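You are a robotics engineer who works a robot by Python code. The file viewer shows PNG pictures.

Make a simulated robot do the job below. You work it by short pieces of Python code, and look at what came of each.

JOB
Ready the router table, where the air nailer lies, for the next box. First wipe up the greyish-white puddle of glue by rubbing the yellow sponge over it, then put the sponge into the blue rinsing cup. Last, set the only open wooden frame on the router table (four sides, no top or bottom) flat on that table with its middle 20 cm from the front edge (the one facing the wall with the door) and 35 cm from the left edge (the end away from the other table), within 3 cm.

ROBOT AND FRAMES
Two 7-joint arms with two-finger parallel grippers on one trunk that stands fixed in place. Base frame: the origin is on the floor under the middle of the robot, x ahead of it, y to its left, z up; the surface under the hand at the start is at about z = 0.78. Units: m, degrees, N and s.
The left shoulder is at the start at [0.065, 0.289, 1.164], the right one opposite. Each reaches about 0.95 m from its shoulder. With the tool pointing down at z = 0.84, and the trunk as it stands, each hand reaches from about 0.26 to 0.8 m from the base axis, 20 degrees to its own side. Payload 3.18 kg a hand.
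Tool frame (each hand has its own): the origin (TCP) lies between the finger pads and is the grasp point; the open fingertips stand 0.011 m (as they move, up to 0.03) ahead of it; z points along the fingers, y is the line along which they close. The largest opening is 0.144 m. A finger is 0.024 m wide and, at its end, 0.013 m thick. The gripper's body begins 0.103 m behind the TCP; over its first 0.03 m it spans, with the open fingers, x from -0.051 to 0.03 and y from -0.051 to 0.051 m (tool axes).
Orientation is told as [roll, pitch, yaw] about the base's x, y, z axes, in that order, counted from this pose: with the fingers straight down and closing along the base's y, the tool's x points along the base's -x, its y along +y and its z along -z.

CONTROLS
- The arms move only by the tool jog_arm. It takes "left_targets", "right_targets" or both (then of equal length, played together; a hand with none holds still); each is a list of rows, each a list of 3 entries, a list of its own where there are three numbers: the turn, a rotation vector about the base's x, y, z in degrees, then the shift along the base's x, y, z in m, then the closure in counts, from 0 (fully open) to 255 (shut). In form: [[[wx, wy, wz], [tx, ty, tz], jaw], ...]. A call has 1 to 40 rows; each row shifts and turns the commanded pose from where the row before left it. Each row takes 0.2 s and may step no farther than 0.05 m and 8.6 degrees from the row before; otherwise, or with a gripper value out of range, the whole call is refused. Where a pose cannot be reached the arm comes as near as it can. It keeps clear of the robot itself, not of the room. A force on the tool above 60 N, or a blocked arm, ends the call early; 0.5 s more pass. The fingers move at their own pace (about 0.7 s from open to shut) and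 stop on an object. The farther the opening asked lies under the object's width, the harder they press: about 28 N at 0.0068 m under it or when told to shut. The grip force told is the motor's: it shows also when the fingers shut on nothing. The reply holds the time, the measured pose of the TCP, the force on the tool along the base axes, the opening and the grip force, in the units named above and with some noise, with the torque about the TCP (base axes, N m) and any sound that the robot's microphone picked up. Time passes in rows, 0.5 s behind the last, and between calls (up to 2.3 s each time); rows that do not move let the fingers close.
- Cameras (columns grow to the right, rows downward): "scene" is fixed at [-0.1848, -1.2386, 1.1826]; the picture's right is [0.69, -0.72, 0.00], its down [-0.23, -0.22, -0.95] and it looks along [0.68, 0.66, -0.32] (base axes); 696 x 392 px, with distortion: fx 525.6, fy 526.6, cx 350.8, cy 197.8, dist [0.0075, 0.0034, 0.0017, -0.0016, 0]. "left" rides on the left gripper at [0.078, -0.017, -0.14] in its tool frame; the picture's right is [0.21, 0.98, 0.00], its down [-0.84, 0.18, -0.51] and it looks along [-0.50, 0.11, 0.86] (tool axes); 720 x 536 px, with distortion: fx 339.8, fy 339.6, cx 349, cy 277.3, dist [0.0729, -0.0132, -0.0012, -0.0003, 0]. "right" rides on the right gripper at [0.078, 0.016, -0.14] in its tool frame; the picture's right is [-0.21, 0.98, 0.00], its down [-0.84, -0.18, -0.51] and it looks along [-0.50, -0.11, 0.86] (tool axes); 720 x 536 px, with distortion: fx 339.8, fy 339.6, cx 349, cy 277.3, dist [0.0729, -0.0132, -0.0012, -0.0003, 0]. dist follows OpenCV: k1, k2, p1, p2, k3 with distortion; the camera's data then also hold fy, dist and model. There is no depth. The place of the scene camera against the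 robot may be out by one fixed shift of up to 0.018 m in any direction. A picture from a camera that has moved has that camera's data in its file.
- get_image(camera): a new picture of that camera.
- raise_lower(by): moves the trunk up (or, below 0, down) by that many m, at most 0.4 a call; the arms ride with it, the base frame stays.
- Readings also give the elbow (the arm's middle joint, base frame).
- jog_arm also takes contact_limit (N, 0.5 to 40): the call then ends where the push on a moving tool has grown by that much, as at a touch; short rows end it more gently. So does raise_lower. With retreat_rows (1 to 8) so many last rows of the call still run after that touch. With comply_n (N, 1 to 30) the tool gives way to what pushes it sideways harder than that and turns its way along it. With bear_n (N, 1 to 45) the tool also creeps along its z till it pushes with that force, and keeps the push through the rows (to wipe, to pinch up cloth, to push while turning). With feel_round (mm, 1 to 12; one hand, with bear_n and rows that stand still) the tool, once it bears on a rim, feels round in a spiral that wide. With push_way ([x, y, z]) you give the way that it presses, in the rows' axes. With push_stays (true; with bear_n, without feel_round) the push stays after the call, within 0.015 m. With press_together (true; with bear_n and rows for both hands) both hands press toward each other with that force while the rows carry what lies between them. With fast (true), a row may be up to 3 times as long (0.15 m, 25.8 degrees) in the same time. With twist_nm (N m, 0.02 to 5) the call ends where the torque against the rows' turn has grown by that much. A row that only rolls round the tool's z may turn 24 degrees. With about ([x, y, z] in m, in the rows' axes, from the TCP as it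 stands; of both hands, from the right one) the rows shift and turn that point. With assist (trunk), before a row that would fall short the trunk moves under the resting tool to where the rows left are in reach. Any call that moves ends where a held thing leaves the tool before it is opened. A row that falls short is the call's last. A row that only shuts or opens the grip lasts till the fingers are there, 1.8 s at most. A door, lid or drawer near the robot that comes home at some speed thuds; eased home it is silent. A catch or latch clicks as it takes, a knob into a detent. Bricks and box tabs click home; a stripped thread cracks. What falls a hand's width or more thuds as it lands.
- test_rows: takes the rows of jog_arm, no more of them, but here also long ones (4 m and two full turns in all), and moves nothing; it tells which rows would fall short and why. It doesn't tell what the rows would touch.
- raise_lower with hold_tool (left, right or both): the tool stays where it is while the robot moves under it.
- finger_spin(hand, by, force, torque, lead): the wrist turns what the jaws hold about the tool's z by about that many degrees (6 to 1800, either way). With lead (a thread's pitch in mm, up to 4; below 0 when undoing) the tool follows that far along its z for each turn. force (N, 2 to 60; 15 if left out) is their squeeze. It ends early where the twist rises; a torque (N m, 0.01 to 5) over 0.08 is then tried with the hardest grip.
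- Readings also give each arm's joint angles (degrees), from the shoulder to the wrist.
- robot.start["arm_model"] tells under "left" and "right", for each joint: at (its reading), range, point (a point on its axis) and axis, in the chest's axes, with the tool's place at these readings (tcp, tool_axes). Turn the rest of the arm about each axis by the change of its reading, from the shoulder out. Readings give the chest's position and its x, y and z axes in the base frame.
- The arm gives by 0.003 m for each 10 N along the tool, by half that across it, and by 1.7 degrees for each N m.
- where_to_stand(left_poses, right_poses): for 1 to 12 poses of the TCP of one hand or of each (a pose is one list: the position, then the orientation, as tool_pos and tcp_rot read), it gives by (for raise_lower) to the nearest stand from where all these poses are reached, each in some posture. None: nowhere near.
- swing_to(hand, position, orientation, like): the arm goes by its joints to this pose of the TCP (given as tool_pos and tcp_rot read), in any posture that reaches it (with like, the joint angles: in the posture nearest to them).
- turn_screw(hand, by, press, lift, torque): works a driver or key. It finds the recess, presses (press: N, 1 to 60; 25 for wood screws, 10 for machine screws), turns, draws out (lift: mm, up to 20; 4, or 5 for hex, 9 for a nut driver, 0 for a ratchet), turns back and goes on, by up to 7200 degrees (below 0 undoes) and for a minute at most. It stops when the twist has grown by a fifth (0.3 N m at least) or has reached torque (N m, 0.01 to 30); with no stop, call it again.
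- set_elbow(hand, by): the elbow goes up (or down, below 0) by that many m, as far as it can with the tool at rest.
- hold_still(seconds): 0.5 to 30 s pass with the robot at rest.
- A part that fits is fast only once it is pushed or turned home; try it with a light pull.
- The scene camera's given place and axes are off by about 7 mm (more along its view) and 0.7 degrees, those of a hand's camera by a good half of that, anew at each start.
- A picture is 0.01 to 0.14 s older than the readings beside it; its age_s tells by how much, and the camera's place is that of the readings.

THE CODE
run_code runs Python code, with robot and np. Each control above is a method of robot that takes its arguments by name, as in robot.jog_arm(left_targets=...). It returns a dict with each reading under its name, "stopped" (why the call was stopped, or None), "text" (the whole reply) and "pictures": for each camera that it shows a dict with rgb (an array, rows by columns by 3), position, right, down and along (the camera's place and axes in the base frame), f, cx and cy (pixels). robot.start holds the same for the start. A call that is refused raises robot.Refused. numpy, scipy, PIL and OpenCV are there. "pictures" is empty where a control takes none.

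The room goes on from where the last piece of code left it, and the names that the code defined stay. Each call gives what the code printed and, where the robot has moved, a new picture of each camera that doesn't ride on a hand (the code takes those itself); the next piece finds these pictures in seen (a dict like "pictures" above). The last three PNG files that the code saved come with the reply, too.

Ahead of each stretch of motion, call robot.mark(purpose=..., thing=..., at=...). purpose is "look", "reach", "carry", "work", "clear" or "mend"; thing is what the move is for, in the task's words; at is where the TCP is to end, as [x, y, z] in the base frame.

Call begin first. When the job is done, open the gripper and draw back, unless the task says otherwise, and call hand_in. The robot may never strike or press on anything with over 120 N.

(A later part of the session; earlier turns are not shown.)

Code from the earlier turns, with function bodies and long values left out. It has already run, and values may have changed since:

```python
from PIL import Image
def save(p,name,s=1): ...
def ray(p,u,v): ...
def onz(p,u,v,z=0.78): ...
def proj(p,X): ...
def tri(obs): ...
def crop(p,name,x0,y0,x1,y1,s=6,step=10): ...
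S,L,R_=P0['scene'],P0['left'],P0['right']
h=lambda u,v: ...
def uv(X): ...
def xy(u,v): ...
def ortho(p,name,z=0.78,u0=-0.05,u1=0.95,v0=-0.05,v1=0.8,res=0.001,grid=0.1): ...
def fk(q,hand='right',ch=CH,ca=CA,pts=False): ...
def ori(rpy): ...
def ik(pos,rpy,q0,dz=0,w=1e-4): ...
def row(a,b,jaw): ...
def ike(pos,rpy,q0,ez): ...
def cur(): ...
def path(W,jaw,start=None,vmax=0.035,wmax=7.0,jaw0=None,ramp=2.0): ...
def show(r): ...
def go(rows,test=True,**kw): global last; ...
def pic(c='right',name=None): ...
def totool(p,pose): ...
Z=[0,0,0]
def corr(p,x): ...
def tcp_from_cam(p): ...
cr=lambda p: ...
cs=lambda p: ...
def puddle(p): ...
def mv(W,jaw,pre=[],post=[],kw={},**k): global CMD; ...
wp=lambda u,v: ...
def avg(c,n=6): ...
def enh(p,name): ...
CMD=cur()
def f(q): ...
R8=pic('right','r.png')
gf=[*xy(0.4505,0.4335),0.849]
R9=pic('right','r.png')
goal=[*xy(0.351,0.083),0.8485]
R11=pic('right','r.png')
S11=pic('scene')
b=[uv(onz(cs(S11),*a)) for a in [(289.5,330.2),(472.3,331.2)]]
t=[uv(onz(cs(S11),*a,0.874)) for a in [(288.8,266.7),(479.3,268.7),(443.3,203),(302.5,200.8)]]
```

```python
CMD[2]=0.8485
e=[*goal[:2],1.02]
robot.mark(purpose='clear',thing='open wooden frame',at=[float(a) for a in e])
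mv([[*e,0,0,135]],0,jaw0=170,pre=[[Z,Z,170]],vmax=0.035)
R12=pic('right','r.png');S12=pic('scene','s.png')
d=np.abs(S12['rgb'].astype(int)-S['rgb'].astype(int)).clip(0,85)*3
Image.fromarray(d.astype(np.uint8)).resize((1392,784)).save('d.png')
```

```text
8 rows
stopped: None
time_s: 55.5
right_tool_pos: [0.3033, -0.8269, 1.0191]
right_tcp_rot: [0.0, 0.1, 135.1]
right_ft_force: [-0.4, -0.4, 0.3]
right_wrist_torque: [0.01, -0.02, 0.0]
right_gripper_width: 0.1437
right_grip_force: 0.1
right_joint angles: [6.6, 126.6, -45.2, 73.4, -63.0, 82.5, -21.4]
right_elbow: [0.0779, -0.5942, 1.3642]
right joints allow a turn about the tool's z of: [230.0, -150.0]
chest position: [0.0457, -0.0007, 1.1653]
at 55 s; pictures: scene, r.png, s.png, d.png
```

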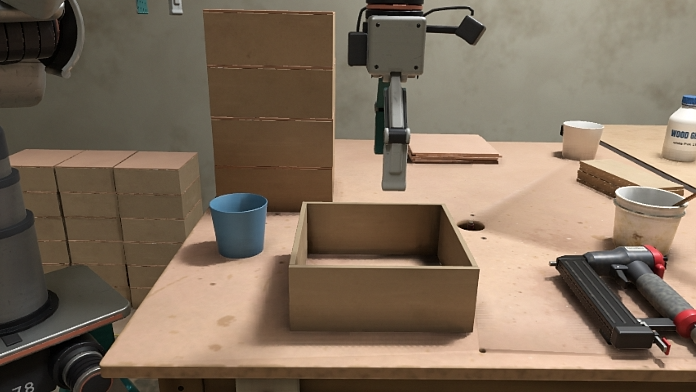

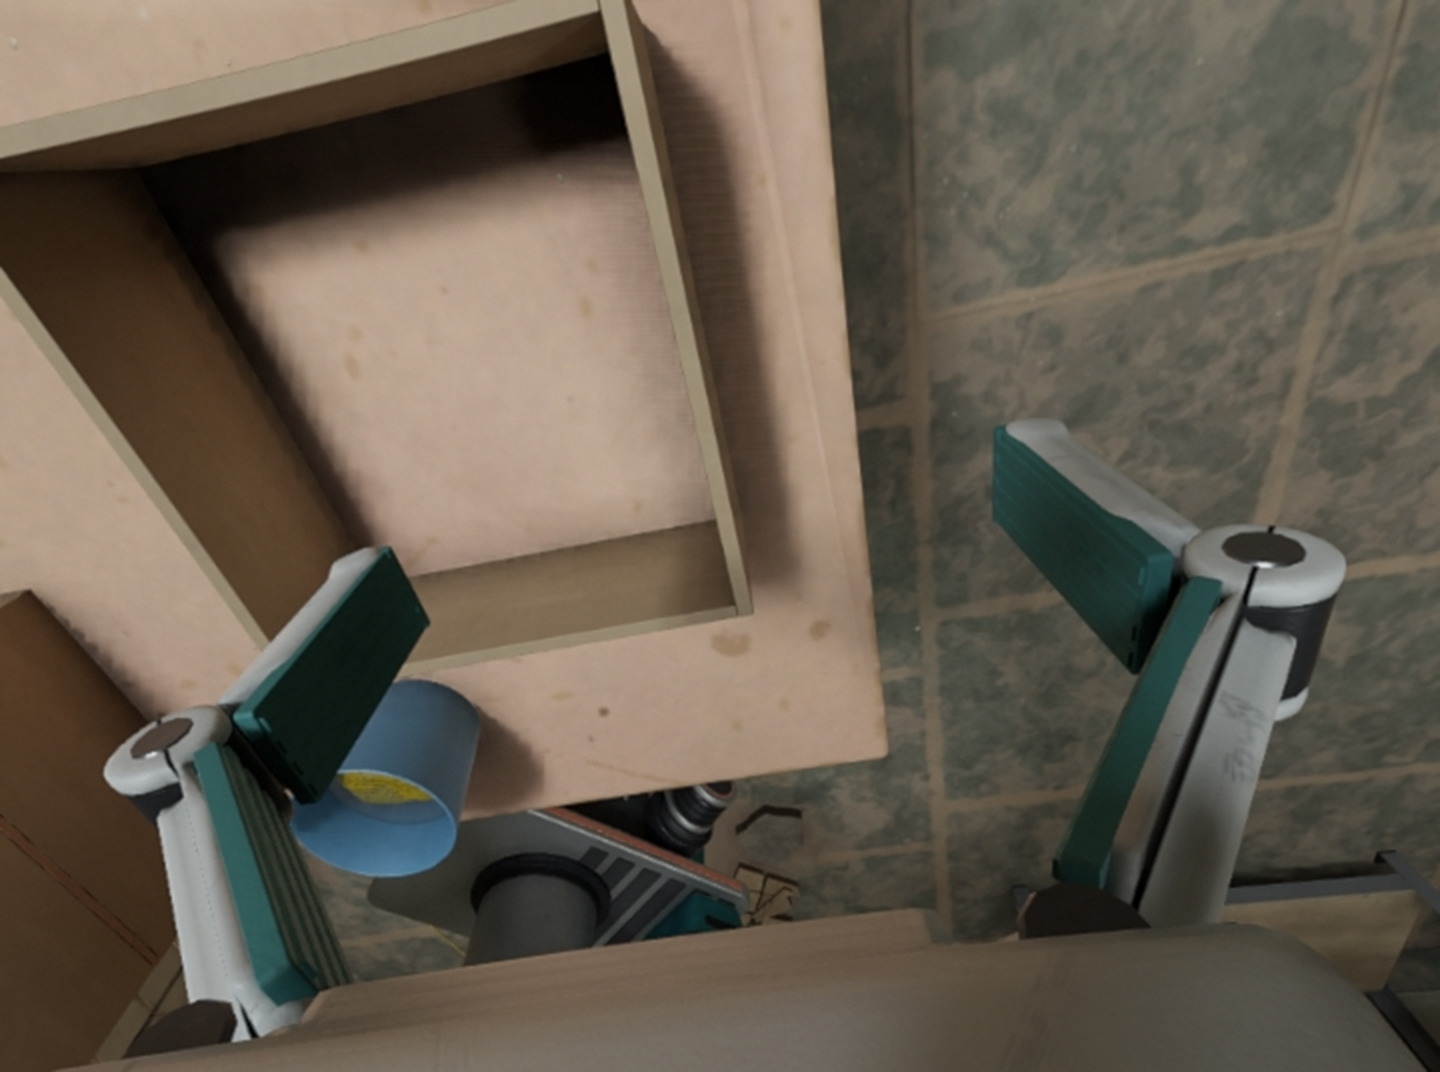

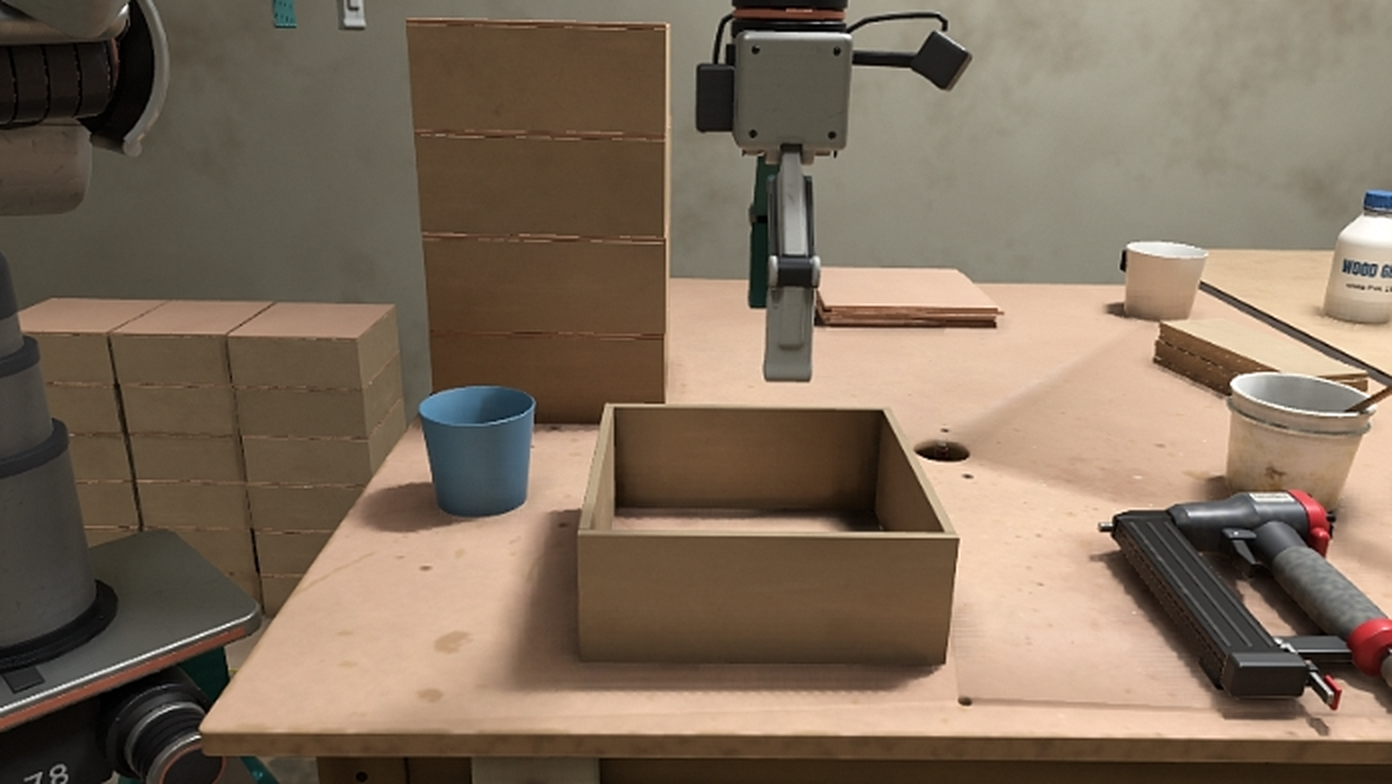

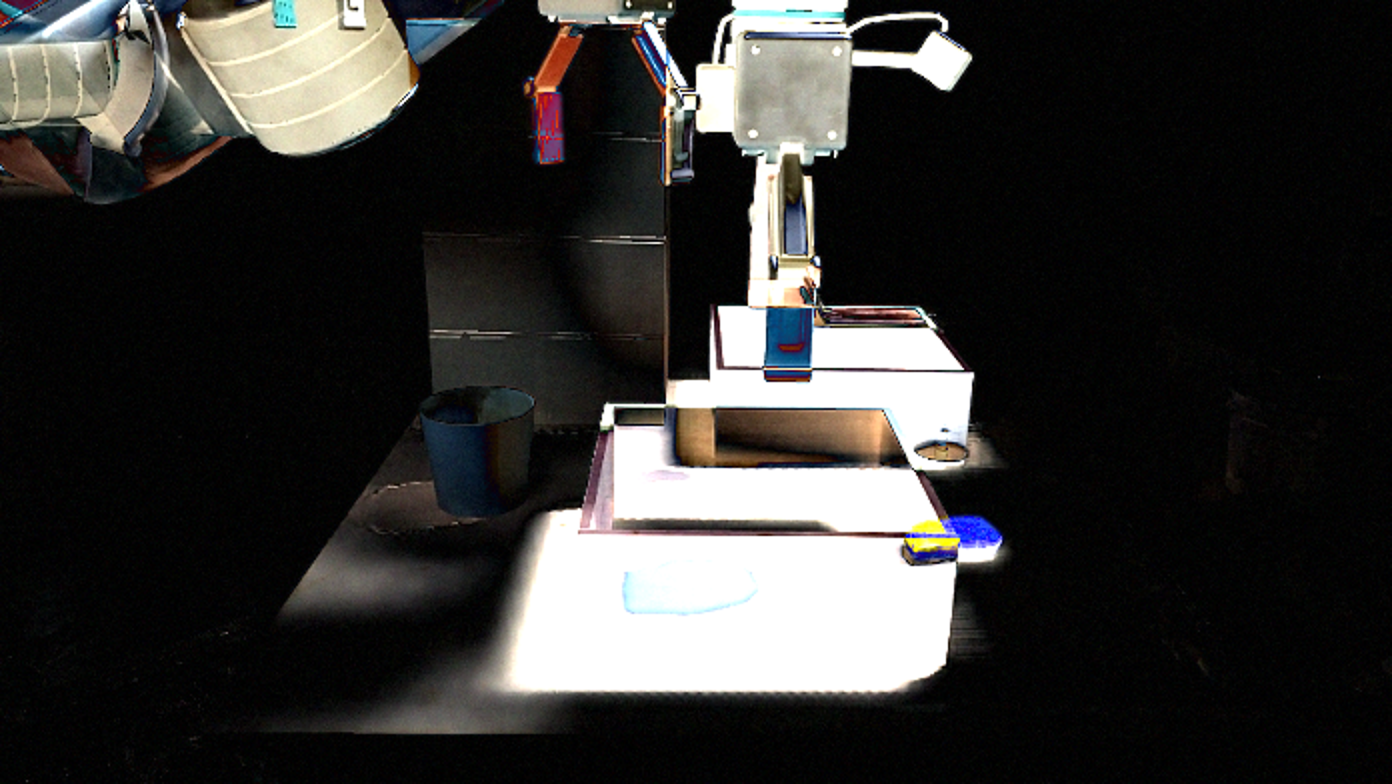

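Request:
hand_in()

```text
Handed in.
```

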